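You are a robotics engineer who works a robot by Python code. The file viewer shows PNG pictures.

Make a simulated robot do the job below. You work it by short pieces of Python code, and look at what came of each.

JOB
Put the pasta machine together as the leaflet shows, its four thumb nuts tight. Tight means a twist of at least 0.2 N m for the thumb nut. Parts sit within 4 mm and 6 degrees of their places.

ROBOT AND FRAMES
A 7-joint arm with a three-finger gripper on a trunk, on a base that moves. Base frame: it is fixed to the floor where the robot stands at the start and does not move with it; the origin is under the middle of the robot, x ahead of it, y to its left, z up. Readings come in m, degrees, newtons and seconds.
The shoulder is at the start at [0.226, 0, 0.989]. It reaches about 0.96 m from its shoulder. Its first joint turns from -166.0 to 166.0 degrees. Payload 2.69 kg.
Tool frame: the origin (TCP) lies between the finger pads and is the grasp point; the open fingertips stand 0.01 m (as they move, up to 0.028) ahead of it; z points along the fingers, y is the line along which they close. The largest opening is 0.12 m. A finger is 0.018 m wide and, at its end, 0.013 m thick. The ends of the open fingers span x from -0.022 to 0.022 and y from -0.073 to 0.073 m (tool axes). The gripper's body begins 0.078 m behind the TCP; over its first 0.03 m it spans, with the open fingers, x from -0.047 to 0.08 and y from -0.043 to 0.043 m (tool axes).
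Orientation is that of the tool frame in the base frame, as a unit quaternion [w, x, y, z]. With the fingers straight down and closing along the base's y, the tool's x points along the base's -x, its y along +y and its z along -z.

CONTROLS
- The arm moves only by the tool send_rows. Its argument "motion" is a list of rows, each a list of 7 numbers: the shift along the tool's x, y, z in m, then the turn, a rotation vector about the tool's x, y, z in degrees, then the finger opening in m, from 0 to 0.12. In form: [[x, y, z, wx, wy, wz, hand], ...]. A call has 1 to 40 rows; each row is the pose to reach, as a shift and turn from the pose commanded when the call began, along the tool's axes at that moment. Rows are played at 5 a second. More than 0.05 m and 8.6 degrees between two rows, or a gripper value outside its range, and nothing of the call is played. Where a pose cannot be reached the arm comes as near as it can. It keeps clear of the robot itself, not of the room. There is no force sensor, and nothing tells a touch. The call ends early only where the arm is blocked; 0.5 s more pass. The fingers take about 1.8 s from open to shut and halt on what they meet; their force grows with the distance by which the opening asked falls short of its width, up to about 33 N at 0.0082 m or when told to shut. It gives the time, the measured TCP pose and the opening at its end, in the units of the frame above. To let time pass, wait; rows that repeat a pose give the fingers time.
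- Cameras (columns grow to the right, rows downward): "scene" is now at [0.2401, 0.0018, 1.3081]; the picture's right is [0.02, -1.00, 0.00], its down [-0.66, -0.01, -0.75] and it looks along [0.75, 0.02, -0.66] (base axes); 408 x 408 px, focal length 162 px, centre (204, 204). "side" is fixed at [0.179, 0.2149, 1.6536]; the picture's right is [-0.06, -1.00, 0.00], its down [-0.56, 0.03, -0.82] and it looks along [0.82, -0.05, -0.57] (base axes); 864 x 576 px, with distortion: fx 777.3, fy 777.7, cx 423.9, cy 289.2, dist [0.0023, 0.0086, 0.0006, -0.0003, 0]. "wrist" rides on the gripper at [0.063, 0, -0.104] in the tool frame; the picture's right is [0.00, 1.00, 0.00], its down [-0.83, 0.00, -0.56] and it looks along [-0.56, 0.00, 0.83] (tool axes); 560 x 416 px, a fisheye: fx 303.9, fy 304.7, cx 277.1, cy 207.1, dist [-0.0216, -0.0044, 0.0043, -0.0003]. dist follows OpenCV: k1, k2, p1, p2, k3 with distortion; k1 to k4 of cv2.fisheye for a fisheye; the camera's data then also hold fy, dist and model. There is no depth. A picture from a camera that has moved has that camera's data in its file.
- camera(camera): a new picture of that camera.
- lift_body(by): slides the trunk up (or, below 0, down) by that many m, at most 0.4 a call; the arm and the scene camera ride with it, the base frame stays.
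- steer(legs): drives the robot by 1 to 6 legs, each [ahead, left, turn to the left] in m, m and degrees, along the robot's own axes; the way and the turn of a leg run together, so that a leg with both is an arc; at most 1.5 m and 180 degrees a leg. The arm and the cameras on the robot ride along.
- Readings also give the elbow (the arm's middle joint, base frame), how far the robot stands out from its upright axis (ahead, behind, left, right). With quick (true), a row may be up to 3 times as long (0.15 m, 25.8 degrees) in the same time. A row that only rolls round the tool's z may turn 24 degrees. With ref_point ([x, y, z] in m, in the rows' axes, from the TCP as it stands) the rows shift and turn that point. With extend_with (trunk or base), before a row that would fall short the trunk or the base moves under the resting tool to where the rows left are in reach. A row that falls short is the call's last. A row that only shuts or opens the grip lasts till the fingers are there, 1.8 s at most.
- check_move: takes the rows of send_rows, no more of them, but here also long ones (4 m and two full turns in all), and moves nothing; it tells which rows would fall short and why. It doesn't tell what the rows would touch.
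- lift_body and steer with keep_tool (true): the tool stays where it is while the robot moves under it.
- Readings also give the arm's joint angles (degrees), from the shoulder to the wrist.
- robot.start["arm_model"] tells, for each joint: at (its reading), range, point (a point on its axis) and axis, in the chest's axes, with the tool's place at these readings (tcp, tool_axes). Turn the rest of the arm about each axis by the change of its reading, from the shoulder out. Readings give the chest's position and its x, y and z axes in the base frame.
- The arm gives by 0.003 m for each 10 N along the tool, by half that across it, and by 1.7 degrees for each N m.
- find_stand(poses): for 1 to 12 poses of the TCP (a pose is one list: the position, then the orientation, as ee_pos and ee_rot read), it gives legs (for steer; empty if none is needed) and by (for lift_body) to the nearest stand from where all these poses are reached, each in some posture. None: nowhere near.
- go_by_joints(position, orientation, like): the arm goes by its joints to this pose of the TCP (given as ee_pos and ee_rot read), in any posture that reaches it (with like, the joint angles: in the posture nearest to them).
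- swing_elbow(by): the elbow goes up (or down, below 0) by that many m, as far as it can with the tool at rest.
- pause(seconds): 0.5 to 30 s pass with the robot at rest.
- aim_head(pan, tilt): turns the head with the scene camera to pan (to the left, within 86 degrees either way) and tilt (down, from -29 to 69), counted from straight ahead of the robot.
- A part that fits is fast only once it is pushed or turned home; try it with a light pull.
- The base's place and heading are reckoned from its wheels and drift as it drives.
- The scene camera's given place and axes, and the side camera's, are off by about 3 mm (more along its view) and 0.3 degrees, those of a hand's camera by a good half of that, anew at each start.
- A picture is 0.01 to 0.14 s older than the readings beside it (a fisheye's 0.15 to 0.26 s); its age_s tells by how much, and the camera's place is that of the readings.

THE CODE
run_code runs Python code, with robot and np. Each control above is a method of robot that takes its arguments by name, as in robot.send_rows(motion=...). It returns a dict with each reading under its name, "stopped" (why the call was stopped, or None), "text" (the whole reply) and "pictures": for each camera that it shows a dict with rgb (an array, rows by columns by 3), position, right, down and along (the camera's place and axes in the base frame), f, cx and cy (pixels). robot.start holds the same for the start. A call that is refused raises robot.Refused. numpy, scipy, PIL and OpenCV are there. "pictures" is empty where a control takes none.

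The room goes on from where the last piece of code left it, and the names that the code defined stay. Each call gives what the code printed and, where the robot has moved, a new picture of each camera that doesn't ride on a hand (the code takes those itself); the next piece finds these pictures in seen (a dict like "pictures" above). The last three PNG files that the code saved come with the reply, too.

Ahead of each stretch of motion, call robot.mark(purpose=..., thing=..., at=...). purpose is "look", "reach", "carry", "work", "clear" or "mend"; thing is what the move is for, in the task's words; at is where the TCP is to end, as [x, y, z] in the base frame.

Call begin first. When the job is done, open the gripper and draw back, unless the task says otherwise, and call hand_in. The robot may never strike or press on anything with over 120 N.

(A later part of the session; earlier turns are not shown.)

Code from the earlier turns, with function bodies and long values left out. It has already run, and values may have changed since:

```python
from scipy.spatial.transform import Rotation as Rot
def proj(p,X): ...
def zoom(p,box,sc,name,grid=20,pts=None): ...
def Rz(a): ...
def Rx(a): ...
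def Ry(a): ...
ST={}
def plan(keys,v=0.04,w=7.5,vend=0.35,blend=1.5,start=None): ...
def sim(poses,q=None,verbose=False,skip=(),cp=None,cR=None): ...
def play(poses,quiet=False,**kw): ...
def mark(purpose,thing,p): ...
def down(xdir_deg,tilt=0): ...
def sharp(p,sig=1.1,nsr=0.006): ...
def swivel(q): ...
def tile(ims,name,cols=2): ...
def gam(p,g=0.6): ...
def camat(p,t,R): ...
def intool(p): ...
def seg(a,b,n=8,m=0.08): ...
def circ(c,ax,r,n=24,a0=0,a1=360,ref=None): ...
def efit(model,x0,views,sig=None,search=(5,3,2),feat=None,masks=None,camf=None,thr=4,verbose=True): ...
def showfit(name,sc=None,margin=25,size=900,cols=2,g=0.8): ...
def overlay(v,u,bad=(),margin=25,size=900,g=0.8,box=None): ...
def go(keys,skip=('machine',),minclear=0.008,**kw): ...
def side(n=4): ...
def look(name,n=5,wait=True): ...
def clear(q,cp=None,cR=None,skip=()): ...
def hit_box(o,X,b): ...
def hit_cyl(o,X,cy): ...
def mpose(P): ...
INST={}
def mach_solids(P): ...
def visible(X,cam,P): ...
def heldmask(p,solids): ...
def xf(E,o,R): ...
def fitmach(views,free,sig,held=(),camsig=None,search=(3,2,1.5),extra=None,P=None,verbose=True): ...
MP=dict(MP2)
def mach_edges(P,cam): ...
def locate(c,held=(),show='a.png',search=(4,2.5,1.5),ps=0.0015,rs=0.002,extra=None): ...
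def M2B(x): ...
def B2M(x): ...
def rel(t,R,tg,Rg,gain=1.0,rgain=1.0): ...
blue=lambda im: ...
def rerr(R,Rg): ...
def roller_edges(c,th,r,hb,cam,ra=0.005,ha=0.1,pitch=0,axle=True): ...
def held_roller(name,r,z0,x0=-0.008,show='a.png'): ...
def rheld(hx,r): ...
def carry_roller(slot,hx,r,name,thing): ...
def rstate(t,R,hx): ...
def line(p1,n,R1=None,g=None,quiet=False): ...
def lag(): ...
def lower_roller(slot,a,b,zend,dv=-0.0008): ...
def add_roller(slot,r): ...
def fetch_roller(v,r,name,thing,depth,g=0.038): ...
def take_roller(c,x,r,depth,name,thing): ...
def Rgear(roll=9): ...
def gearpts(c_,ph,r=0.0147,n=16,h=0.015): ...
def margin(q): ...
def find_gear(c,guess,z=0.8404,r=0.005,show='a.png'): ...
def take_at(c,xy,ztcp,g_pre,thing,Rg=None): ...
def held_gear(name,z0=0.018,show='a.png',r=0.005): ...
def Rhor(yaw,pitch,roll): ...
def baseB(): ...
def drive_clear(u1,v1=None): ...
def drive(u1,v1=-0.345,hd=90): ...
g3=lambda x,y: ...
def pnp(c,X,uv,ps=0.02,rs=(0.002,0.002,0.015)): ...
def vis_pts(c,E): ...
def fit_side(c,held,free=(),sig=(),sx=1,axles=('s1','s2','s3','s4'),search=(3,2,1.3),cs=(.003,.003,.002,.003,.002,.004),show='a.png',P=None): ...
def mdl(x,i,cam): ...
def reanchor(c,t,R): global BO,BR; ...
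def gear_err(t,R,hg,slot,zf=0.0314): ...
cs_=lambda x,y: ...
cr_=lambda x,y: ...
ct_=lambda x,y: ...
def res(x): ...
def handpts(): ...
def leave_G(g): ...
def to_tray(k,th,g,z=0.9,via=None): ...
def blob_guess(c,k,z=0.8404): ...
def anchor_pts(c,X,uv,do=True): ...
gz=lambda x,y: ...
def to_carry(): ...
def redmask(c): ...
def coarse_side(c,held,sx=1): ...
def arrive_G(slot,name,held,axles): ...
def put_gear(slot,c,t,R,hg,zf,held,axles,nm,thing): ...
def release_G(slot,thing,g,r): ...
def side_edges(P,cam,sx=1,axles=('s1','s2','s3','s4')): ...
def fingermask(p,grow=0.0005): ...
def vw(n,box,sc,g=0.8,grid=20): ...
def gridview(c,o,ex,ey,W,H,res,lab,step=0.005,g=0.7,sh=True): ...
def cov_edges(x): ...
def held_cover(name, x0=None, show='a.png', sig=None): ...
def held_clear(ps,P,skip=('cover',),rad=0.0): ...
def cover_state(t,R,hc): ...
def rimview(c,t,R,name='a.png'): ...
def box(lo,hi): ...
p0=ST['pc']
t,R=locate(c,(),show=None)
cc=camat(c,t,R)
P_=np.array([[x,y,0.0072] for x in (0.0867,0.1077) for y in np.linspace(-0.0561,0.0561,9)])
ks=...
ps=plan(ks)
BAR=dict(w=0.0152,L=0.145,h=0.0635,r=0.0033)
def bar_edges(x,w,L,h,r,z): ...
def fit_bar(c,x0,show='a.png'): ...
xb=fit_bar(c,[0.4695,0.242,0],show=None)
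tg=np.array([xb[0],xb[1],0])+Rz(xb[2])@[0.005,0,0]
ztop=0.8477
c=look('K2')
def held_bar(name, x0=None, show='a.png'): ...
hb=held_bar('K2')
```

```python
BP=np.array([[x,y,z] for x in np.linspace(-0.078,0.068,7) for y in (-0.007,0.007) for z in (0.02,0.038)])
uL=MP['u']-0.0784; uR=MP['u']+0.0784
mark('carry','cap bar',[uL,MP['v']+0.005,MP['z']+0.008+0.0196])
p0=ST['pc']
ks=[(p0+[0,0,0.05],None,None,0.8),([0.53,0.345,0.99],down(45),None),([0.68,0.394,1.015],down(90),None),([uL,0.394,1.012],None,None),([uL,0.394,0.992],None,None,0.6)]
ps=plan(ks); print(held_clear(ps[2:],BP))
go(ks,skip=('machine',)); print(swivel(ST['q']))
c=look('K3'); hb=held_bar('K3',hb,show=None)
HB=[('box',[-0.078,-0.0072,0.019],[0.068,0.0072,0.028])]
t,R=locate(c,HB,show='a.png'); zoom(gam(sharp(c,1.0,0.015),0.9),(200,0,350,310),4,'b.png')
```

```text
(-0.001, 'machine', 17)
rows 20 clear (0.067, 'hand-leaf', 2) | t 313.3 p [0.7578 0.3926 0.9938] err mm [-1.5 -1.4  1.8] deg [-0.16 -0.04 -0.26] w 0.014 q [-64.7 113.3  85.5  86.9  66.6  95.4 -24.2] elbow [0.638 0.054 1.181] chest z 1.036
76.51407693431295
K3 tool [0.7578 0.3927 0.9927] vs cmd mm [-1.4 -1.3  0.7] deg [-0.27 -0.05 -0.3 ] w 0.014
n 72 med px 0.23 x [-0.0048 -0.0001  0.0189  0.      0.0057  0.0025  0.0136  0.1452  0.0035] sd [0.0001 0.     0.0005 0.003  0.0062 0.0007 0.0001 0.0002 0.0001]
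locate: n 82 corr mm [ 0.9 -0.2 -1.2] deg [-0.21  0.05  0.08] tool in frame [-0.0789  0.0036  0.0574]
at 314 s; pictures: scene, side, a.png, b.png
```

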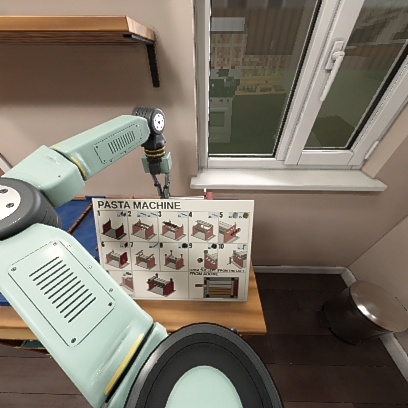

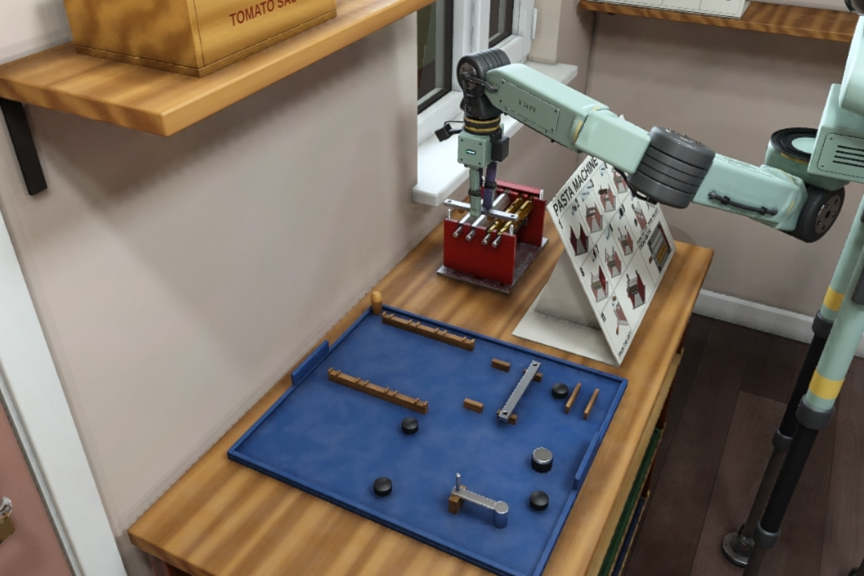

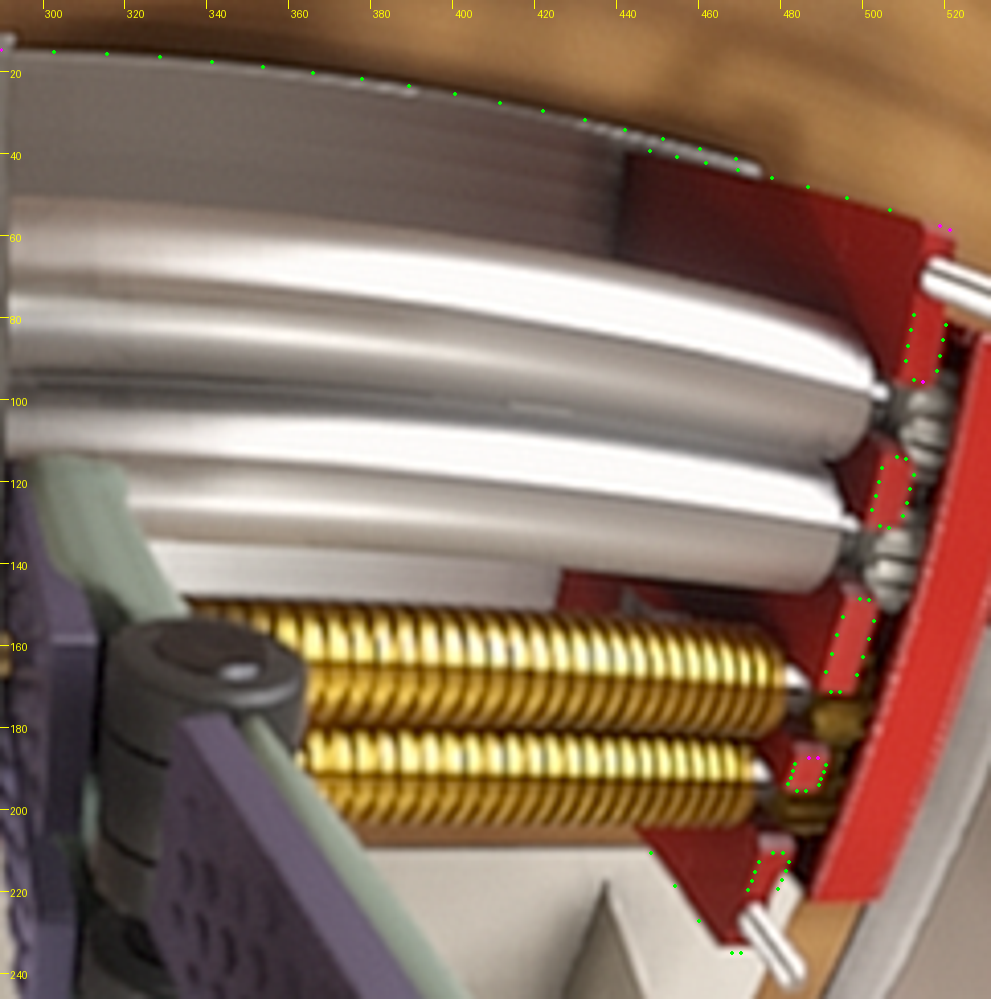

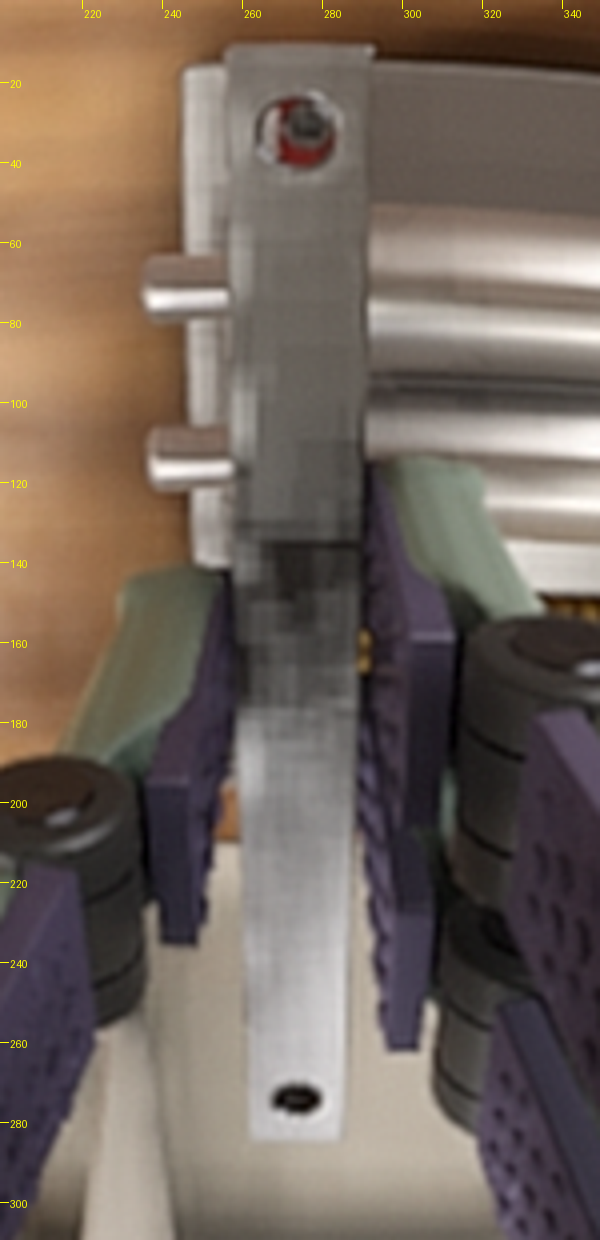

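```python
reanchor(c,t,R); hb=held_bar('K2',show=None)
def bar_state(t,R,hb,xs):
    Rb=R@Rot.from_rotvec(hb[3:6]).as_matrix(); top=t+R@hb[:3]; out=[]
    for s_ in (1,-1): out.append(B2M(top+Rb@[s_*0.0635,0,0.008])-[xs,s_*0.0635,0])
    print('holes (bottom) off studs mm',(np.array(out)*1000).round(1).tolist()); return np.array(out)
e=bar_state(t,R,hb,-0.0784)
mark('work','cap bar',[uL,MP['v']+0.005,MP['z']+0.008+0.0196])
p0=ST['pc']; l0=lag()[2]; z0=ST['p'][2]; d=np.array([0.0008,0.0012,0]); R1=Rz(0.1)@ST['Rc']
play([(p0+d+[0,0,-0.003],R1,0),(p0+d+[0,0,-0.007],R1,0),(p0+d+[0,0,-0.011],R1,0),(p0+d+[0,0,-0.015],R1,0)])
print('went',ST['p'][2]-z0,lag()[2]-l0)
if lag()[2]-l0<0.0022:
    line(p0+d+[0,0,-0.024],3); print('went',ST['p'][2]-z0,lag()[2]-l0)
    if lag()[2]-l0<0.0025:
        line(p0+d+[0,0,-0.032],3); print('went',ST['p'][2]-z0,lag()[2]-l0)
c=look('K4'); t,R=locate(c,HB,show=None); e=bar_state(t,R,hb,-0.0784); zoom(gam(sharp(c,1.0,0.015),0.9),(200,0,350,310),4,'b.png')
s=side(4); zoom(s,(420,160,580,300),6,'a.png',grid=20)
```

```text
re-anchored by [ 0.9 -0.2 -1.2] 0.08
n 80 med px 0.15 x [-0.0049  0.0001  0.0194 -0.     -0.0072  0.0002  0.0139  0.1447  0.0037] sd [0.0001 0.     0.0004 0.003  0.0057 0.0005 0.0001 0.0002 0.    ]
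holes (bottom) off studs mm [[-0.3, -1.6, 29.0], [-0.7, -1.6, 31.0]]
t 315.1 p [0.7595 0.394  0.9777] err mm [-1.4 -1.   0.7] deg [-0.16 -0.04 -0.36] w 0.014 q [-64.5 112.3  86.5  87.8  67.5  94.3 -24.7] elbow [0.639 0.056 1.174] chest z 1.036
went -0.015699999999999936 -0.0006999999999999229
t 315.9 p [0.7595 0.3942 0.9682] err mm [-1.4 -0.8  0.2] deg [-0.16 -0.04 -0.36] w 0.014 q [-64.7 111.7  87.   88.5  68.1  93.4 -25. ] elbow [0.637 0.055 1.169] chest z 1.036
went -0.0252 -0.0011999999999999789
t 316.7 p [0.7595 0.3927 0.9616] err mm [-1.4 -2.3  1.6] deg [-0.16 -0.04 -0.36] w 0.014 q [-64.8 111.2  87.5  89.2  68.7  92.7 -25.2] elbow [0.637 0.055 1.167] chest z 1.036
went -0.03179999999999994 0.000200000000000089
K4 tool [0.7596 0.3935 0.9621] vs cmd mm [-1.4 -1.5  2.1] deg [-0.15 -0.06 -0.34] w 0.014
locate: n 84 corr mm [-0.7  0.  -1.2] deg [-0.16  0.06 -0.04] tool in frame [-0.0787  0.0045  0.0268]
holes (bottom) off studs mm [[-0.1, -0.5, -1.4], [-0.5, -0.5, 0.2]]
at 317 s; pictures: scene, side, b.png, a.png
```

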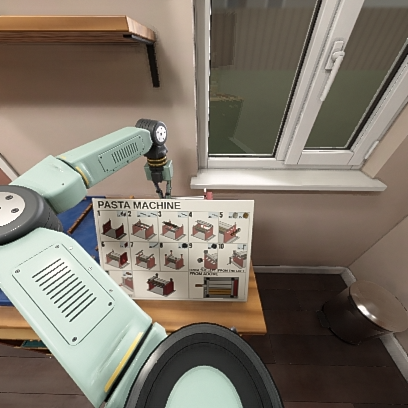

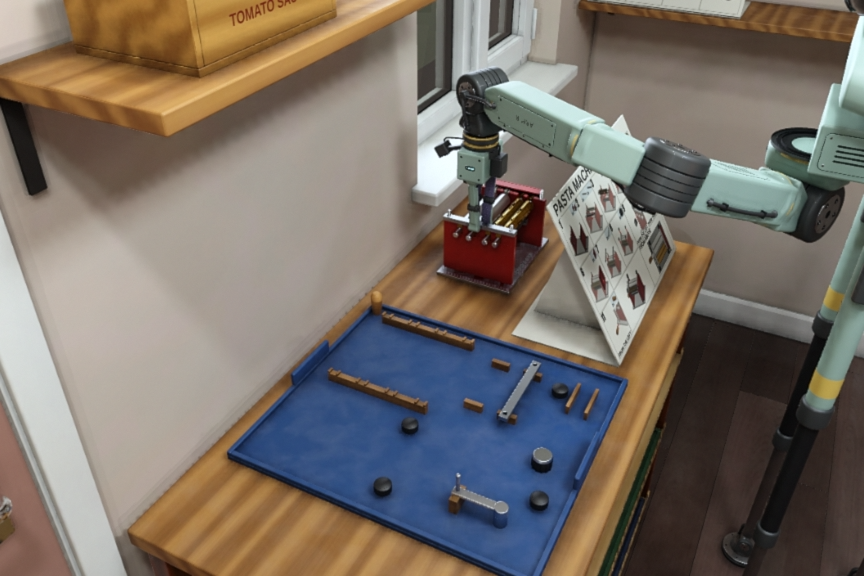

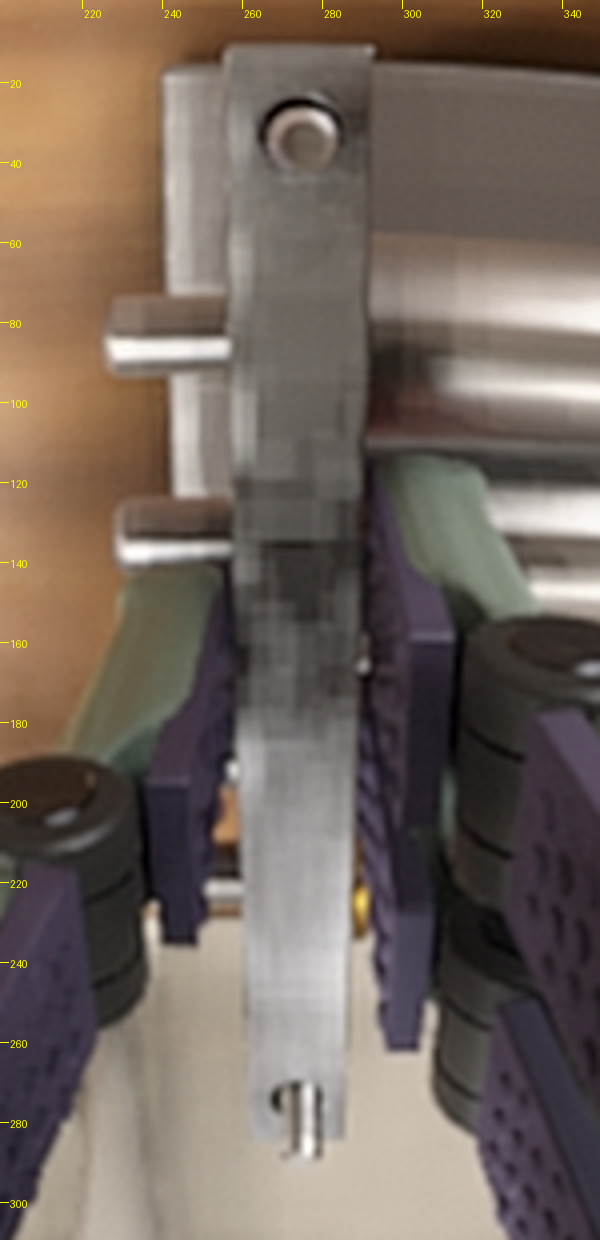

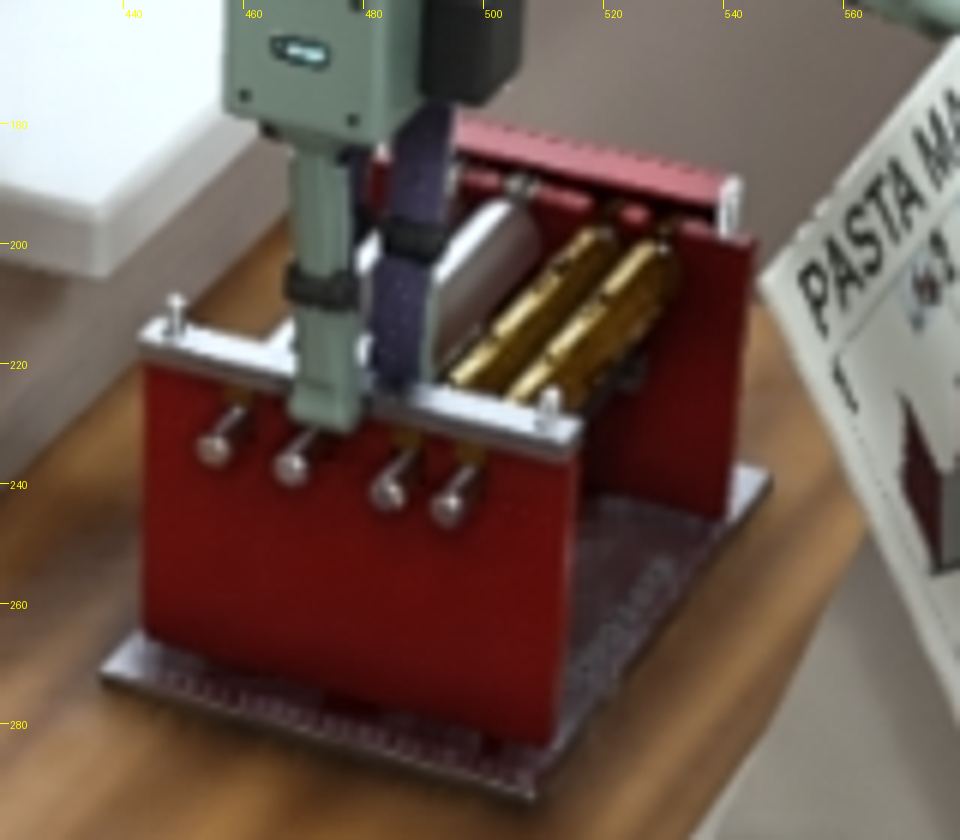

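```python
mark('clear','cap bar',[uL,0.394,1.01])
p0=ST['pc']; play([(p0+[0,0,0.0005],ST['Rc'],0.028)],quiet=True)
INST['barL']=('box',[-0.0854,-0.0725,0],[-0.0714,0.0725,0.008])
go([(p0+[0,0,0.025],None,0.03,0.7),([0.73,0.394,1.012],None,0.032)],blend=1.0)
mark('reach','cap bar',[0.474,0.187,0.870])
ks=[([0.66,0.39,1.015],down(88),0.034),([0.53,0.33,0.99],down(42),0.036),([0.474,0.195,0.95],down(0),0.036),([0.4745,0.188,0.903],None,0.036,0.7)]
go(ks,skip=())
c=look('K5'); xb=fit_bar(c,[0.470,0.1872,0])
```

```text
rows 4 clear (0.055, 'fore-leaf', 0) | t 319.0 p [0.7279 0.3937 1.0135] err mm [-2.1 -0.3  1.5] deg [-0.03 -0.25 -0.2 ] w 0.0318 q [-65.6 114.1  84.8  82.2  66.4  97.9 -19.3] elbow [0.64  0.046 1.186] chest z 1.036
rows 19 clear (0.046, 'hand-leaf', 13) | t 323.2 p [0.4744 0.186  0.9015] err mm [-0.1 -2.  -1.5] deg [-0.15 -0.39  0.18] w 0.035 q [-101.8   97.1   82.1   91.    82.3   97.9   99.6] elbow [ 0.566 -0.156  1.088] chest z 1.036
K5 tool [0.4737 0.1867 0.9018] vs cmd mm [-0.8 -1.3 -1.2] deg [-0.12 -0.35  0.09] w 0.035
n 80 med px 0.14 x [0.471  0.1859 0.1225 0.0141 0.1449 0.0635 0.0036 0.847 ] sd [0.0002 0.     0.0439 0.0001 0.0005 0.0002 0.0001 0.0005]
at 324 s; pictures: scene, side, a.png
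```

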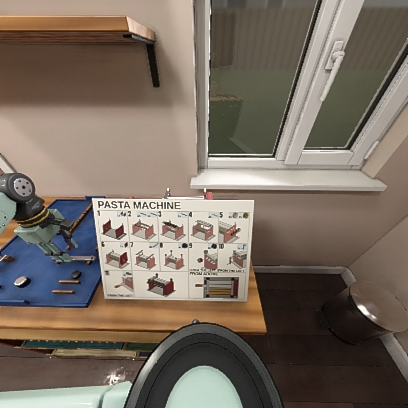

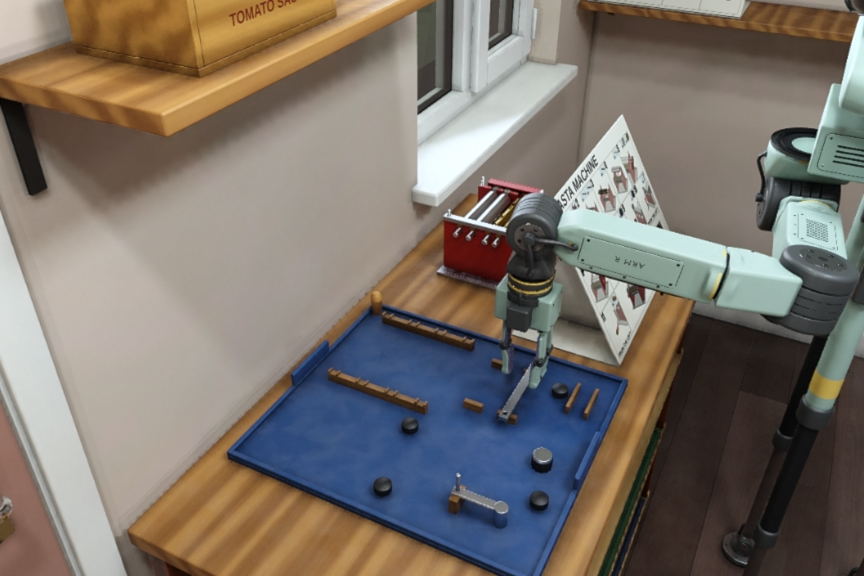

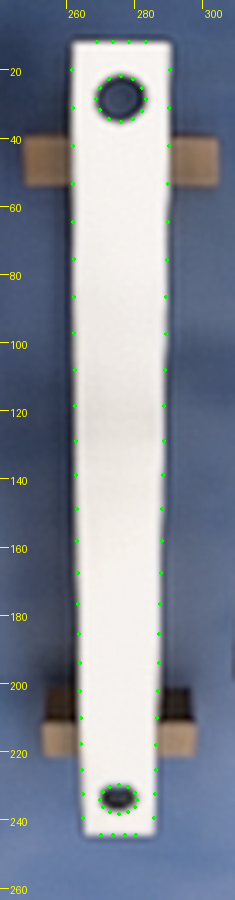

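```python
tg=np.array([xb[0],xb[1],0])+Rz(xb[2])@[0.005,0,0]; ztop=0.8472
take_at(c,tg,ztop+0.0223,0.028,'cap bar',down(xb[2]))
c=look('K6'); hb=held_bar('K6',np.array([-0.005,0,0.0225,0,0,0,0.014,0.1448,0.0037]),show=None); print(c['t'][2]-ztop)
if 0.019<hb[2]<0.0242 and ST['w']>0.012:
    mark('carry','cap bar',[uR,MP['v']+0.005,MP['z']+0.035])
    p0=ST['pc']
    ks=[(p0+[0,0,0.05],None,None,0.8),([0.51,0.33,0.99],down(40),None),([0.68,0.394,1.02],down(85),None),([0.87,0.394,1.018],down(90),None),([uR,0.394,1.012],None,None),([uR+0.001,0.395,0.994],None,None,0.6)]
    ps=plan(ks); print(held_clear(ps[2:-4],BP))
    go(ks,skip=('machine',)); print(swivel(ST['q']),clear(ST['q'],skip=('machine',)))
    c=look('K7'); hb2=held_bar('K7',hb,show=None)
    HB=[('box',[-0.078,-0.0072,0.021],[0.068,0.0072,0.031])]
    t,R=locate(c,HB,show='a.png'); e=bar_state(t,R,hb,0.0784); zoom(gam(sharp(c,1.0,0.015),0.9),(200,0,350,310),4,'b.png',grid=10)
```

```text
rows 4 clear (0.053, 'hand-leaf', 1) | t 324.9 p [0.4769 0.1851 0.8712] err mm [ 0.1 -2.2  0.5] deg [-0.06 -0.11  0.15] w 0.0276 q [-102.7   94.9   84.4   93.6   85.    95.1   98.6] elbow [ 0.565 -0.162  1.069] chest z 1.036
t 325.9 p [0.4762 0.1857 0.8709] err mm [-0.6 -1.5  0.2] deg [-0.06 -0.11  0.15] w 0.014 q [-102.7   94.9   84.3   93.6   84.9   95.2   98.6] elbow [ 0.565 -0.162  1.069] chest z 1.036
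K6 tool [0.4762 0.1859 0.8711] vs cmd mm [-0.6 -1.4  0.4] deg [ 0.   -0.05  0.07] w 0.014
n 80 med px 0.13 x [-0.0052  0.      0.0235 -0.0001  0.0109 -0.0001  0.0139  0.1446  0.0036] sd [0.0001 0.     0.0004 0.003  0.0057 0.0005 0.0001 0.0002 0.    ]
0.023915748996387265
(0.025, 'machine', 16)
rows 23 clear (0.049, 'hand-leaf', 3) | t 331.5 p [0.9171 0.3927 0.9959] err mm [ 0.  -2.3  1.9] deg [-0.03 -0.25 -0.02] w 0.014 q [-51.2 113.9  83.7  92.8  65.5  94.5 -43.8] elbow [0.69  0.114 1.186] chest z 1.038
76.14802579312885 (0.071, 'fore-leaf')
K7 tool [0.917  0.393  0.9959] vs cmd mm [-0.  -2.   1.9] deg [-0.15 -0.26 -0.17] w 0.014
n 79 med px 0.15 x [-0.0051 -0.0001  0.0234 -0.      0.0157  0.0017  0.014   0.1454  0.0034] sd [0.0001 0.     0.0004 0.003  0.0056 0.0006 0.0001 0.0002 0.0001]
locate: n 28 corr mm [-1.3  0.1 -1.1] deg [-0.1   0.03 -0.2 ] tool in frame [0.078  0.0042 0.0607]
holes (bottom) off studs mm [[0.1, -1.0, 29.6], [-0.6, -1.0, 28.8]]
at 332 s; pictures: scene, side, a.png, b.png
```

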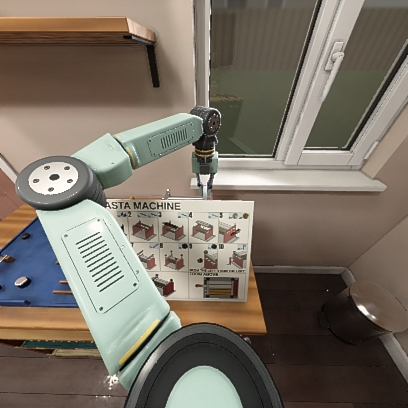

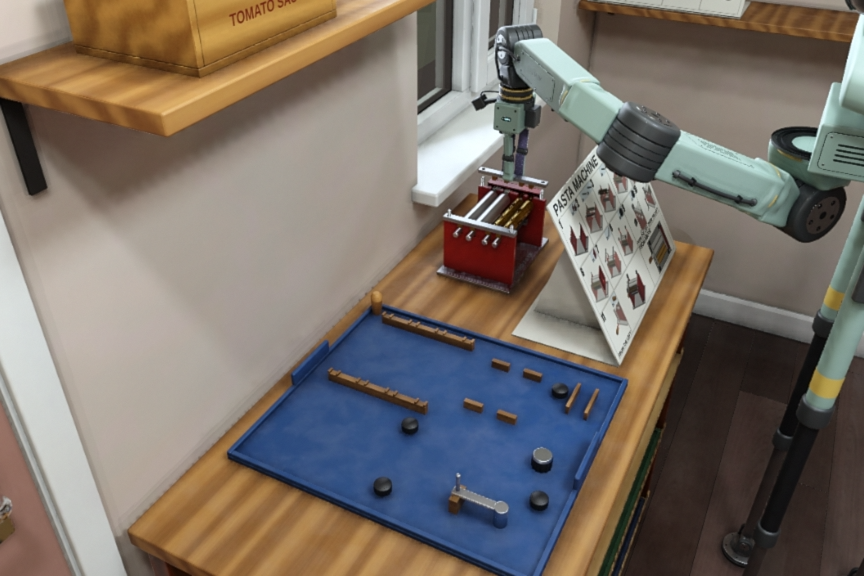

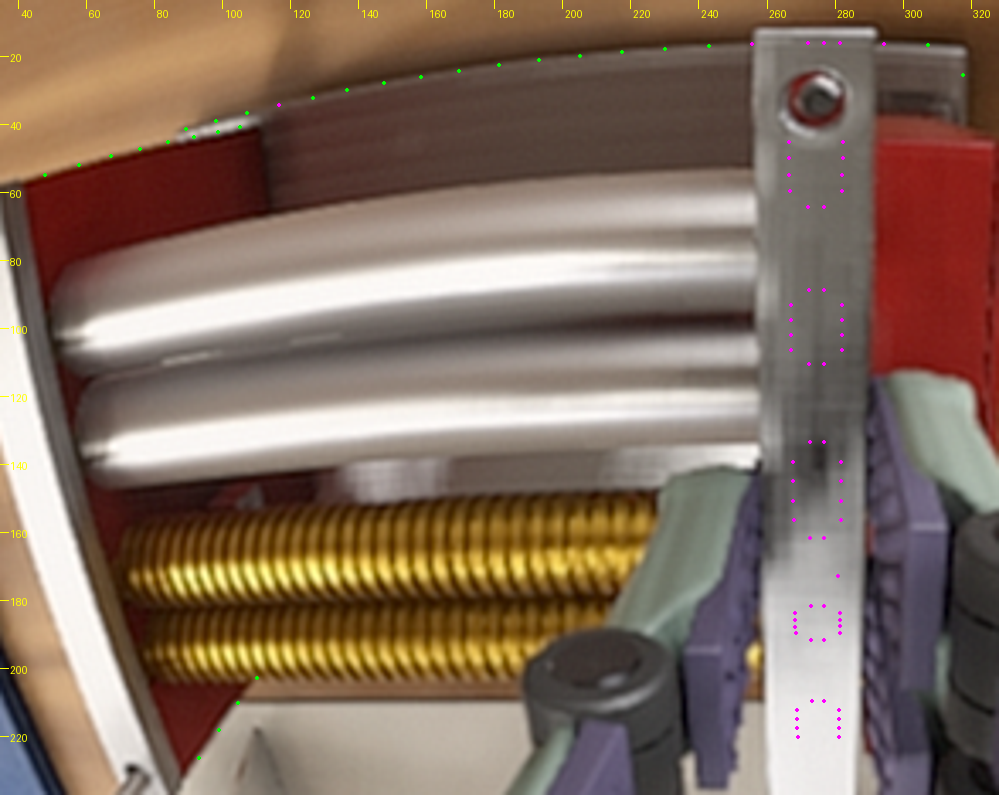

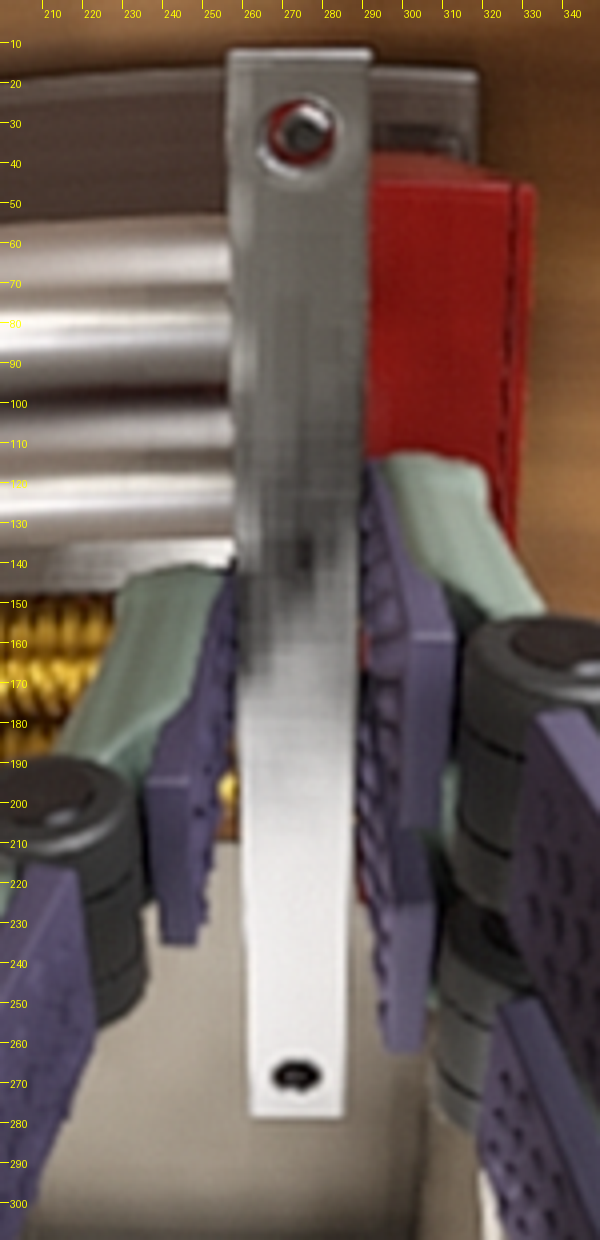

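```python
reanchor(c,t,R)
mark('work','cap bar',[uR,MP['v']+0.005,MP['z']+0.0355])
p0=ST['pc']; l0=lag()[2]; z0=ST['p'][2]; d=np.array([0.0008,0.0007,0]); R1=Rz(0.3)@ST['Rc']
play([(p0+d+[0,0,-0.003],R1,0),(p0+d+[0,0,-0.007],R1,0),(p0+d+[0,0,-0.011],R1,0),(p0+d+[0,0,-0.015],R1,0)])
print('went',ST['p'][2]-z0,lag()[2]-l0)
if lag()[2]-l0<0.0022:
    line(p0+d+[0,0,-0.0252],4); print('went',ST['p'][2]-z0,lag()[2]-l0)
c=look('K8'); hb2=held_bar('K8',hb,show=None); t,R=locate(c,HB,show=None); e=bar_state(t,R,hb,0.0784); zoom(gam(sharp(c,1.0,0.015),0.9),(200,0,350,310),4,'b.png')
```

```text
re-anchored by [-1.3  0.1 -1.1] -0.2
t 333.1 p [0.9161 0.3939 0.9807] err mm [-0.4 -1.9  1.7] deg [-0.09 -0.35  0.09] w 0.014 q [-51.1 113.   84.8  93.6  66.3  93.2 -44.7] elbow [0.685 0.119 1.183] chest z 1.038
went -0.015199999999999991 -0.00019999999999997797
t 334.3 p [0.9155 0.3925 0.9724] err mm [-1.  -3.3  3.6] deg [-0.09 -0.35  0.09] w 0.014 q [-51.2 112.4  85.5  94.5  67.1  92.3 -45.1] elbow [0.682 0.115 1.178] chest z 1.038
went -0.023499999999999965 0.0017000000000000348
K8 tool [0.915  0.3931 0.9714] vs cmd mm [-1.5 -2.7  2.6] deg [-0.01 -0.17 -0.03] w 0.014
n 74 med px 0.2 x [-0.0056 -0.0001  0.0244  0.      0.0156  0.0009  0.014   0.1464  0.0032] sd [0.0001 0.     0.0004 0.003  0.0061 0.0006 0.0001 0.0002 0.0001]
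locate: n 28 corr mm [ 1.8 -0.1 -1.2] deg [-0.11  0.   -0.1 ] tool in frame [0.0792 0.0041 0.0361]
holes (bottom) off studs mm [[0.9, -1.1, 5.2], [0.9, -1.1, 4.1]]
at 335 s; pictures: scene, side, b.png
```

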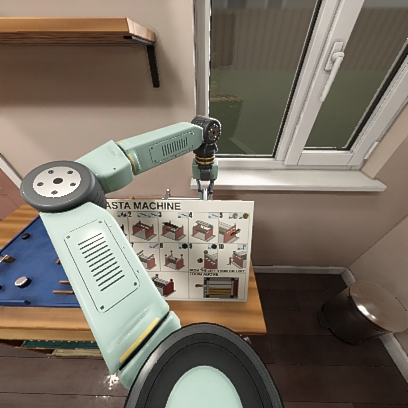

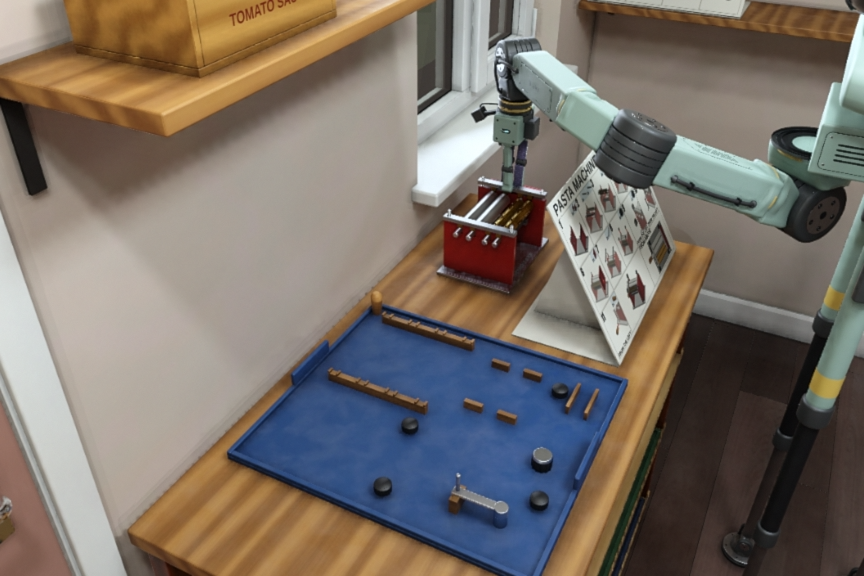

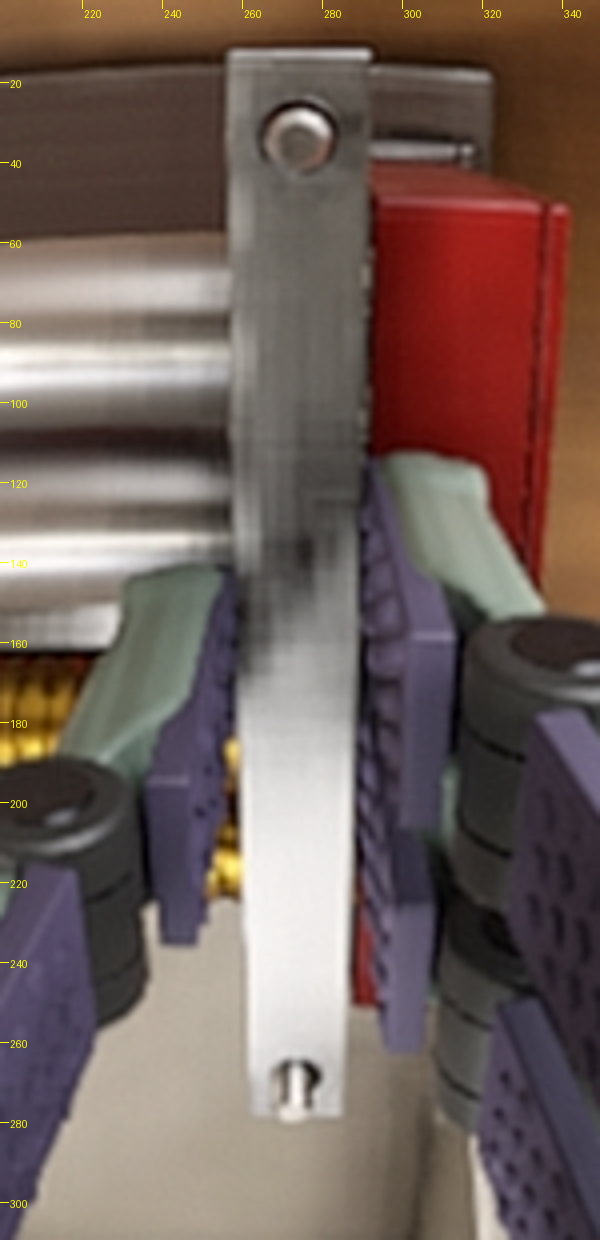

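```python
mark('clear','cap bar',[uR,0.394,1.01])
p0=ST['pc']; play([(p0+[0,0,0.002],ST['Rc'],0.028),(p0+[0,0,0.008],ST['Rc'],0.028),(p0+[0,0,0.018],ST['Rc'],0.03)])
INST['barR']=('box',[0.0714,-0.0725,0],[0.0854,0.0725,0.008])
c=look('K9'); t,R=locate(c,(),show=None); cc=camat(c,t,R)
x=efit(lambda x,i,cam:bar_edges(x,0.0139,0.1447,0.0635,0.0037,x[3])[np.r_[0:48,72:80]],[uR,MP['v'],90,MP['z']+0.008],[cc],[.003,.002,2,.005],search=(3,2,1.3)); print('top',x[3]-MP['z']); showfit('b.png',size=1000)
s=side(4); zoom(s,(420,160,580,300),6,'a.png',grid=20)
```

```text
t 335.9 p [0.917  0.3948 0.9886] err mm [ 0.5 -1.   1.8] deg [ 0.07 -0.32  0.09] w 0.0303 q [-51.1 113.6  84.3  93.1  65.9  93.8 -44.5] elbow [0.692 0.116 1.184] chest z 1.038
K9 tool [0.9162 0.395  0.9887] vs cmd mm [-0.3 -0.8  1.9] deg [-0.1  -0.35 -0.01] w 0.0303
locate: n 30 corr mm [ 0.6 -1.1 -0.8] deg [-0.07  0.01 -0.02] tool in frame [0.0791 0.005  0.0538]
n 53 med px 0.39 x [ 0.9156  0.3879 89.7792  0.9418] sd [0.     0.0001 0.0682 0.0003]
top 0.007701448949888889
at 336 s; pictures: scene, side, b.png, a.png
```

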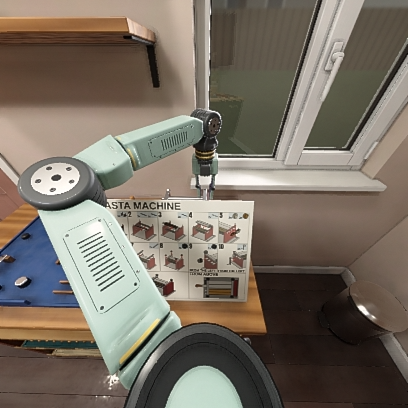

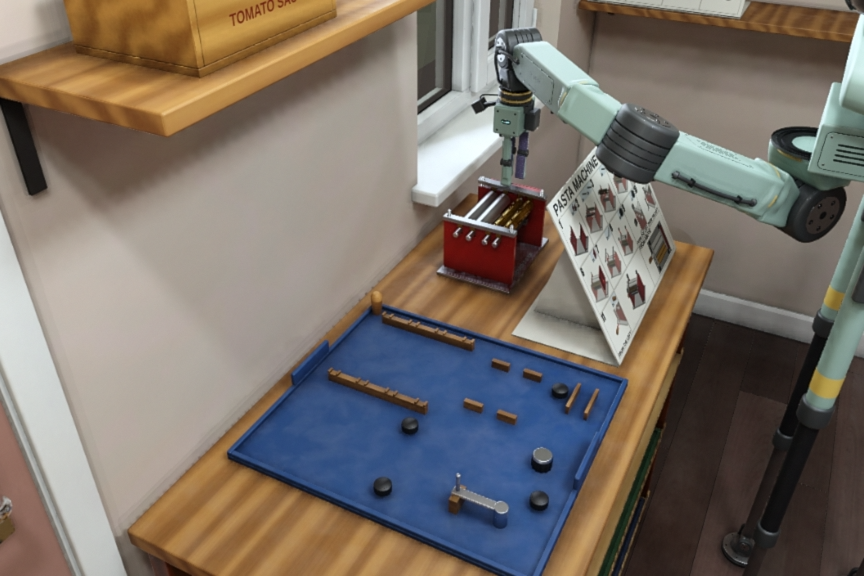

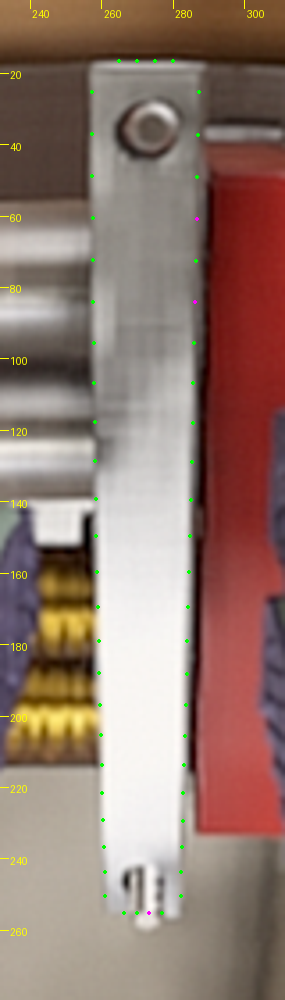

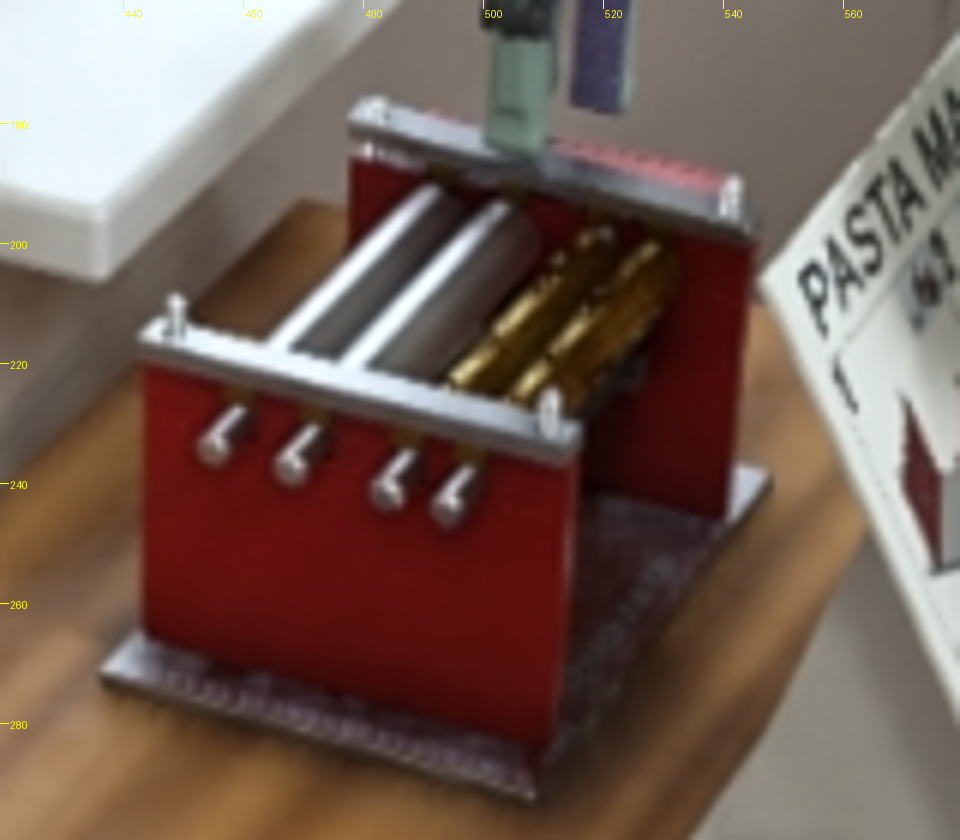

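```python
s=side(10)
import io
def zs(p,bx,sc,pts=None,grid=10):
    b=io.BytesIO(); b.name='x.png'; return zoom(p,bx,sc,b,grid,pts)
P_=[M2B([0.0714,y,z]) for y in np.linspace(-0.0725,0.0725,9) for z in (0,0.008)]+[M2B([-0.0854,y,z]) for y in np.linspace(-0.0725,0.0725,9) for z in (0,0.008)]+[M2B([sx*0.0784,sy*0.0635,0.0204]) for sx in (1,-1) for sy in (1,-1)]
sh=gam(sharp(s,0.9,0.01),0.8)
tile([zs(sh,(435,165,555,245),9),zs(sh,(435,165,555,245),9,proj(s,np.array(P_)))],'a.png',1)
def m(x,i,cam):
    w,L=0.0139,0.1447
    E=[seg([-L/2,s_*w/2,0],[L/2,s_*w/2,0],24,.03) for s_ in (1,-1)]+[seg([s_*L/2,-w/2,0],[s_*L/2,w/2,0],6,.1) for s_ in (1,-1)]
    return xf(np.vstack(E),np.array([x[0],x[1],x[3]]),Rz(x[2])@Ry(-x[4]))
x=efit(m,[uR,MP['v'],90,MP['z']+0.009,1],[cc],[.003,.001,2,.005,4],search=(3,2,1.3)); print('top',x[3]-MP['z']); showfit('b.png',size=1200)
```

```text
n 55 med px 0.21 x [ 0.9157  0.3877 89.6976  0.9445  2.5347] sd [0.     0.0001 0.0704 0.0008 0.6396]
top 0.010379125335738038
at 336 s; pictures: a.png, b.png
```

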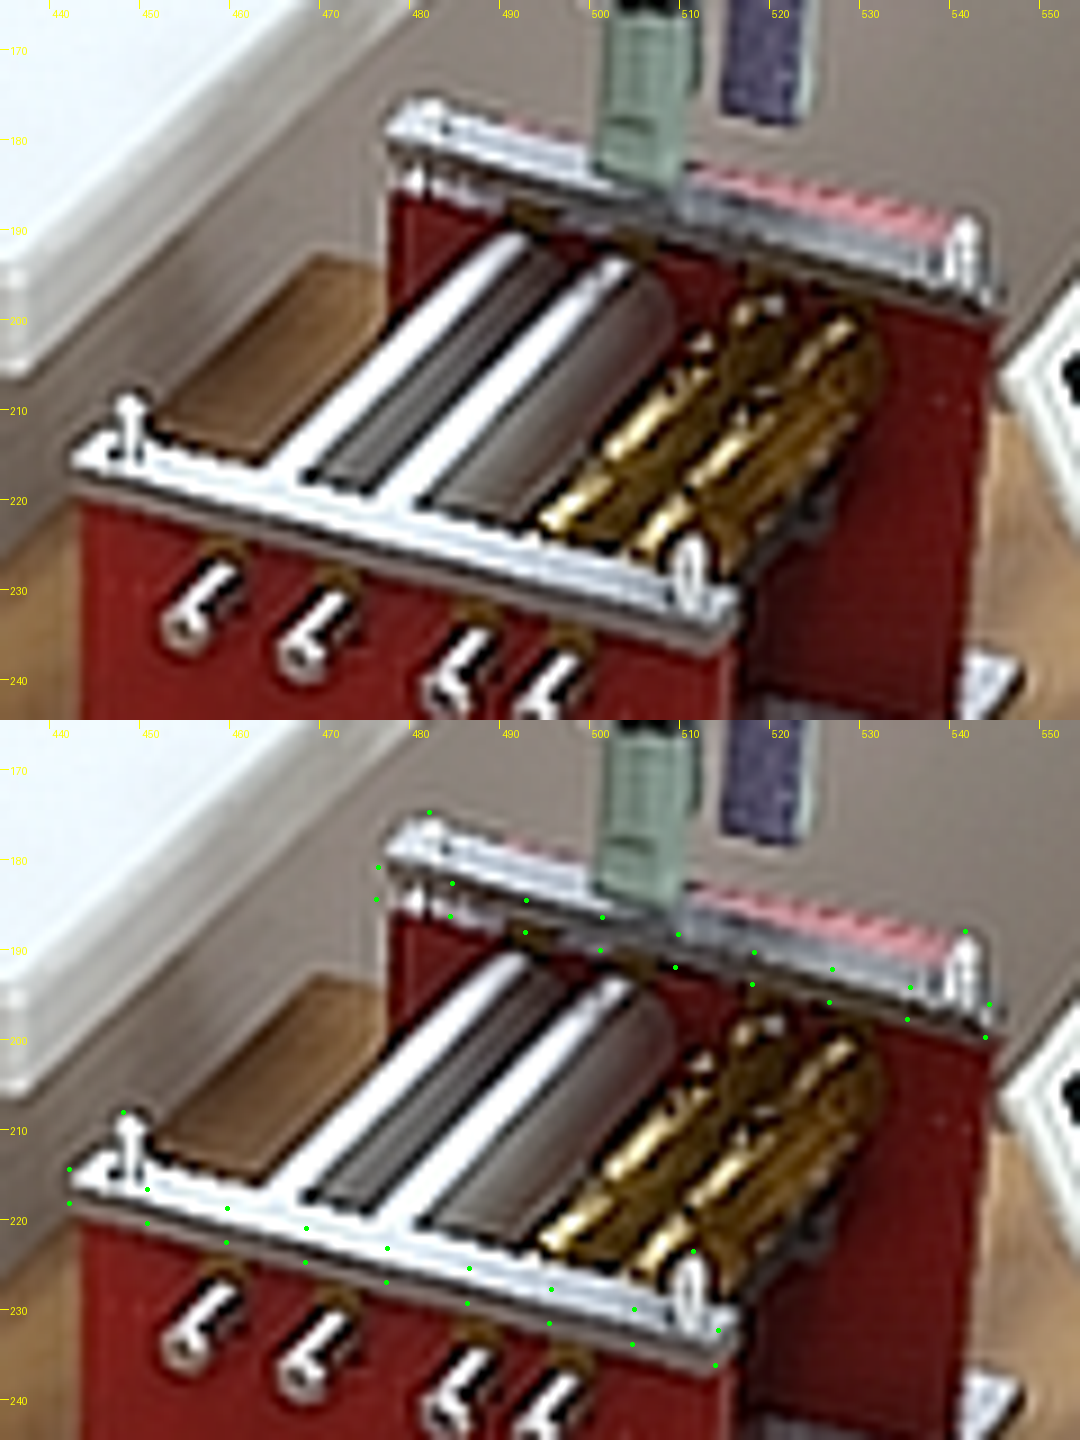

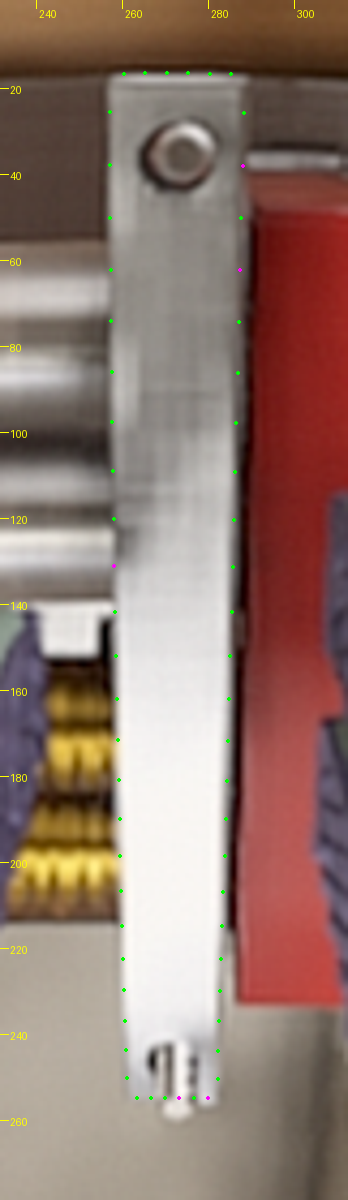

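```python
reanchor(c,t,R)
mark('mend','cap bar',M2B([0.0775,0.030,0.0335]))
def tool_to(tm,t): # command that takes the measured tool t to the place tm given in the frame's axes
    return ST['pc']+M2B(tm)-t
pA=tool_to([0.0775,0.030,0.0415],t); l0=lag()[2]
p0=ST['pc']
play([(p0+(pA-p0)*[f,f,f*f],ST['Rc'],0.03*(1-f)) for f in (0.3,0.6,0.85,1.0)]); l0=lag()[2]; z0=ST['p'][2]
line(pA+[0,0,-0.0075],4); print('went',ST['p'][2]-z0,lag()[2]-l0)
c=look('K10'); s=side(8); sh=gam(sharp(s,0.9,0.01),0.8); zs(sh,(455,155,555,225),11).save('a.png'); zoom(gam(sharp(c,1.0,0.015),0.9),(200,0,350,310),4,'b.png')
print(B2M(c['t']))
```

```text
re-anchored by [ 0.6 -1.1 -0.8] -0.02
t 337.6 p [0.9154 0.4185 0.9769] err mm [-0.1 -1.2  2.4] deg [-0.15 -0.45  0.09] w 0.0002 q [-47.8 112.1  86.7  88.   67.5  93.7 -42.1] elbow [0.702 0.129 1.174] chest z 1.038
t 338.7 p [0.9145 0.4184 0.975 ] err mm [-1.  -1.3  8. ] deg [ 0.24 -0.69  0.09] w 0.0002 q [-48.1 111.9  86.7  88.5  67.8  93.  -42.2] elbow [0.699 0.128 1.175] chest z 1.038
went -0.0019000000000000128 0.005599999999999938
K10 tool [0.9148 0.4181 0.975 ] vs cmd mm [-0.6 -1.6  7.9] deg [ 0.   -0.59  0.1 ] w 0.0002
[0.0772 0.0292 0.0408]
at 339 s; pictures: scene, side, a.png, b.png
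```

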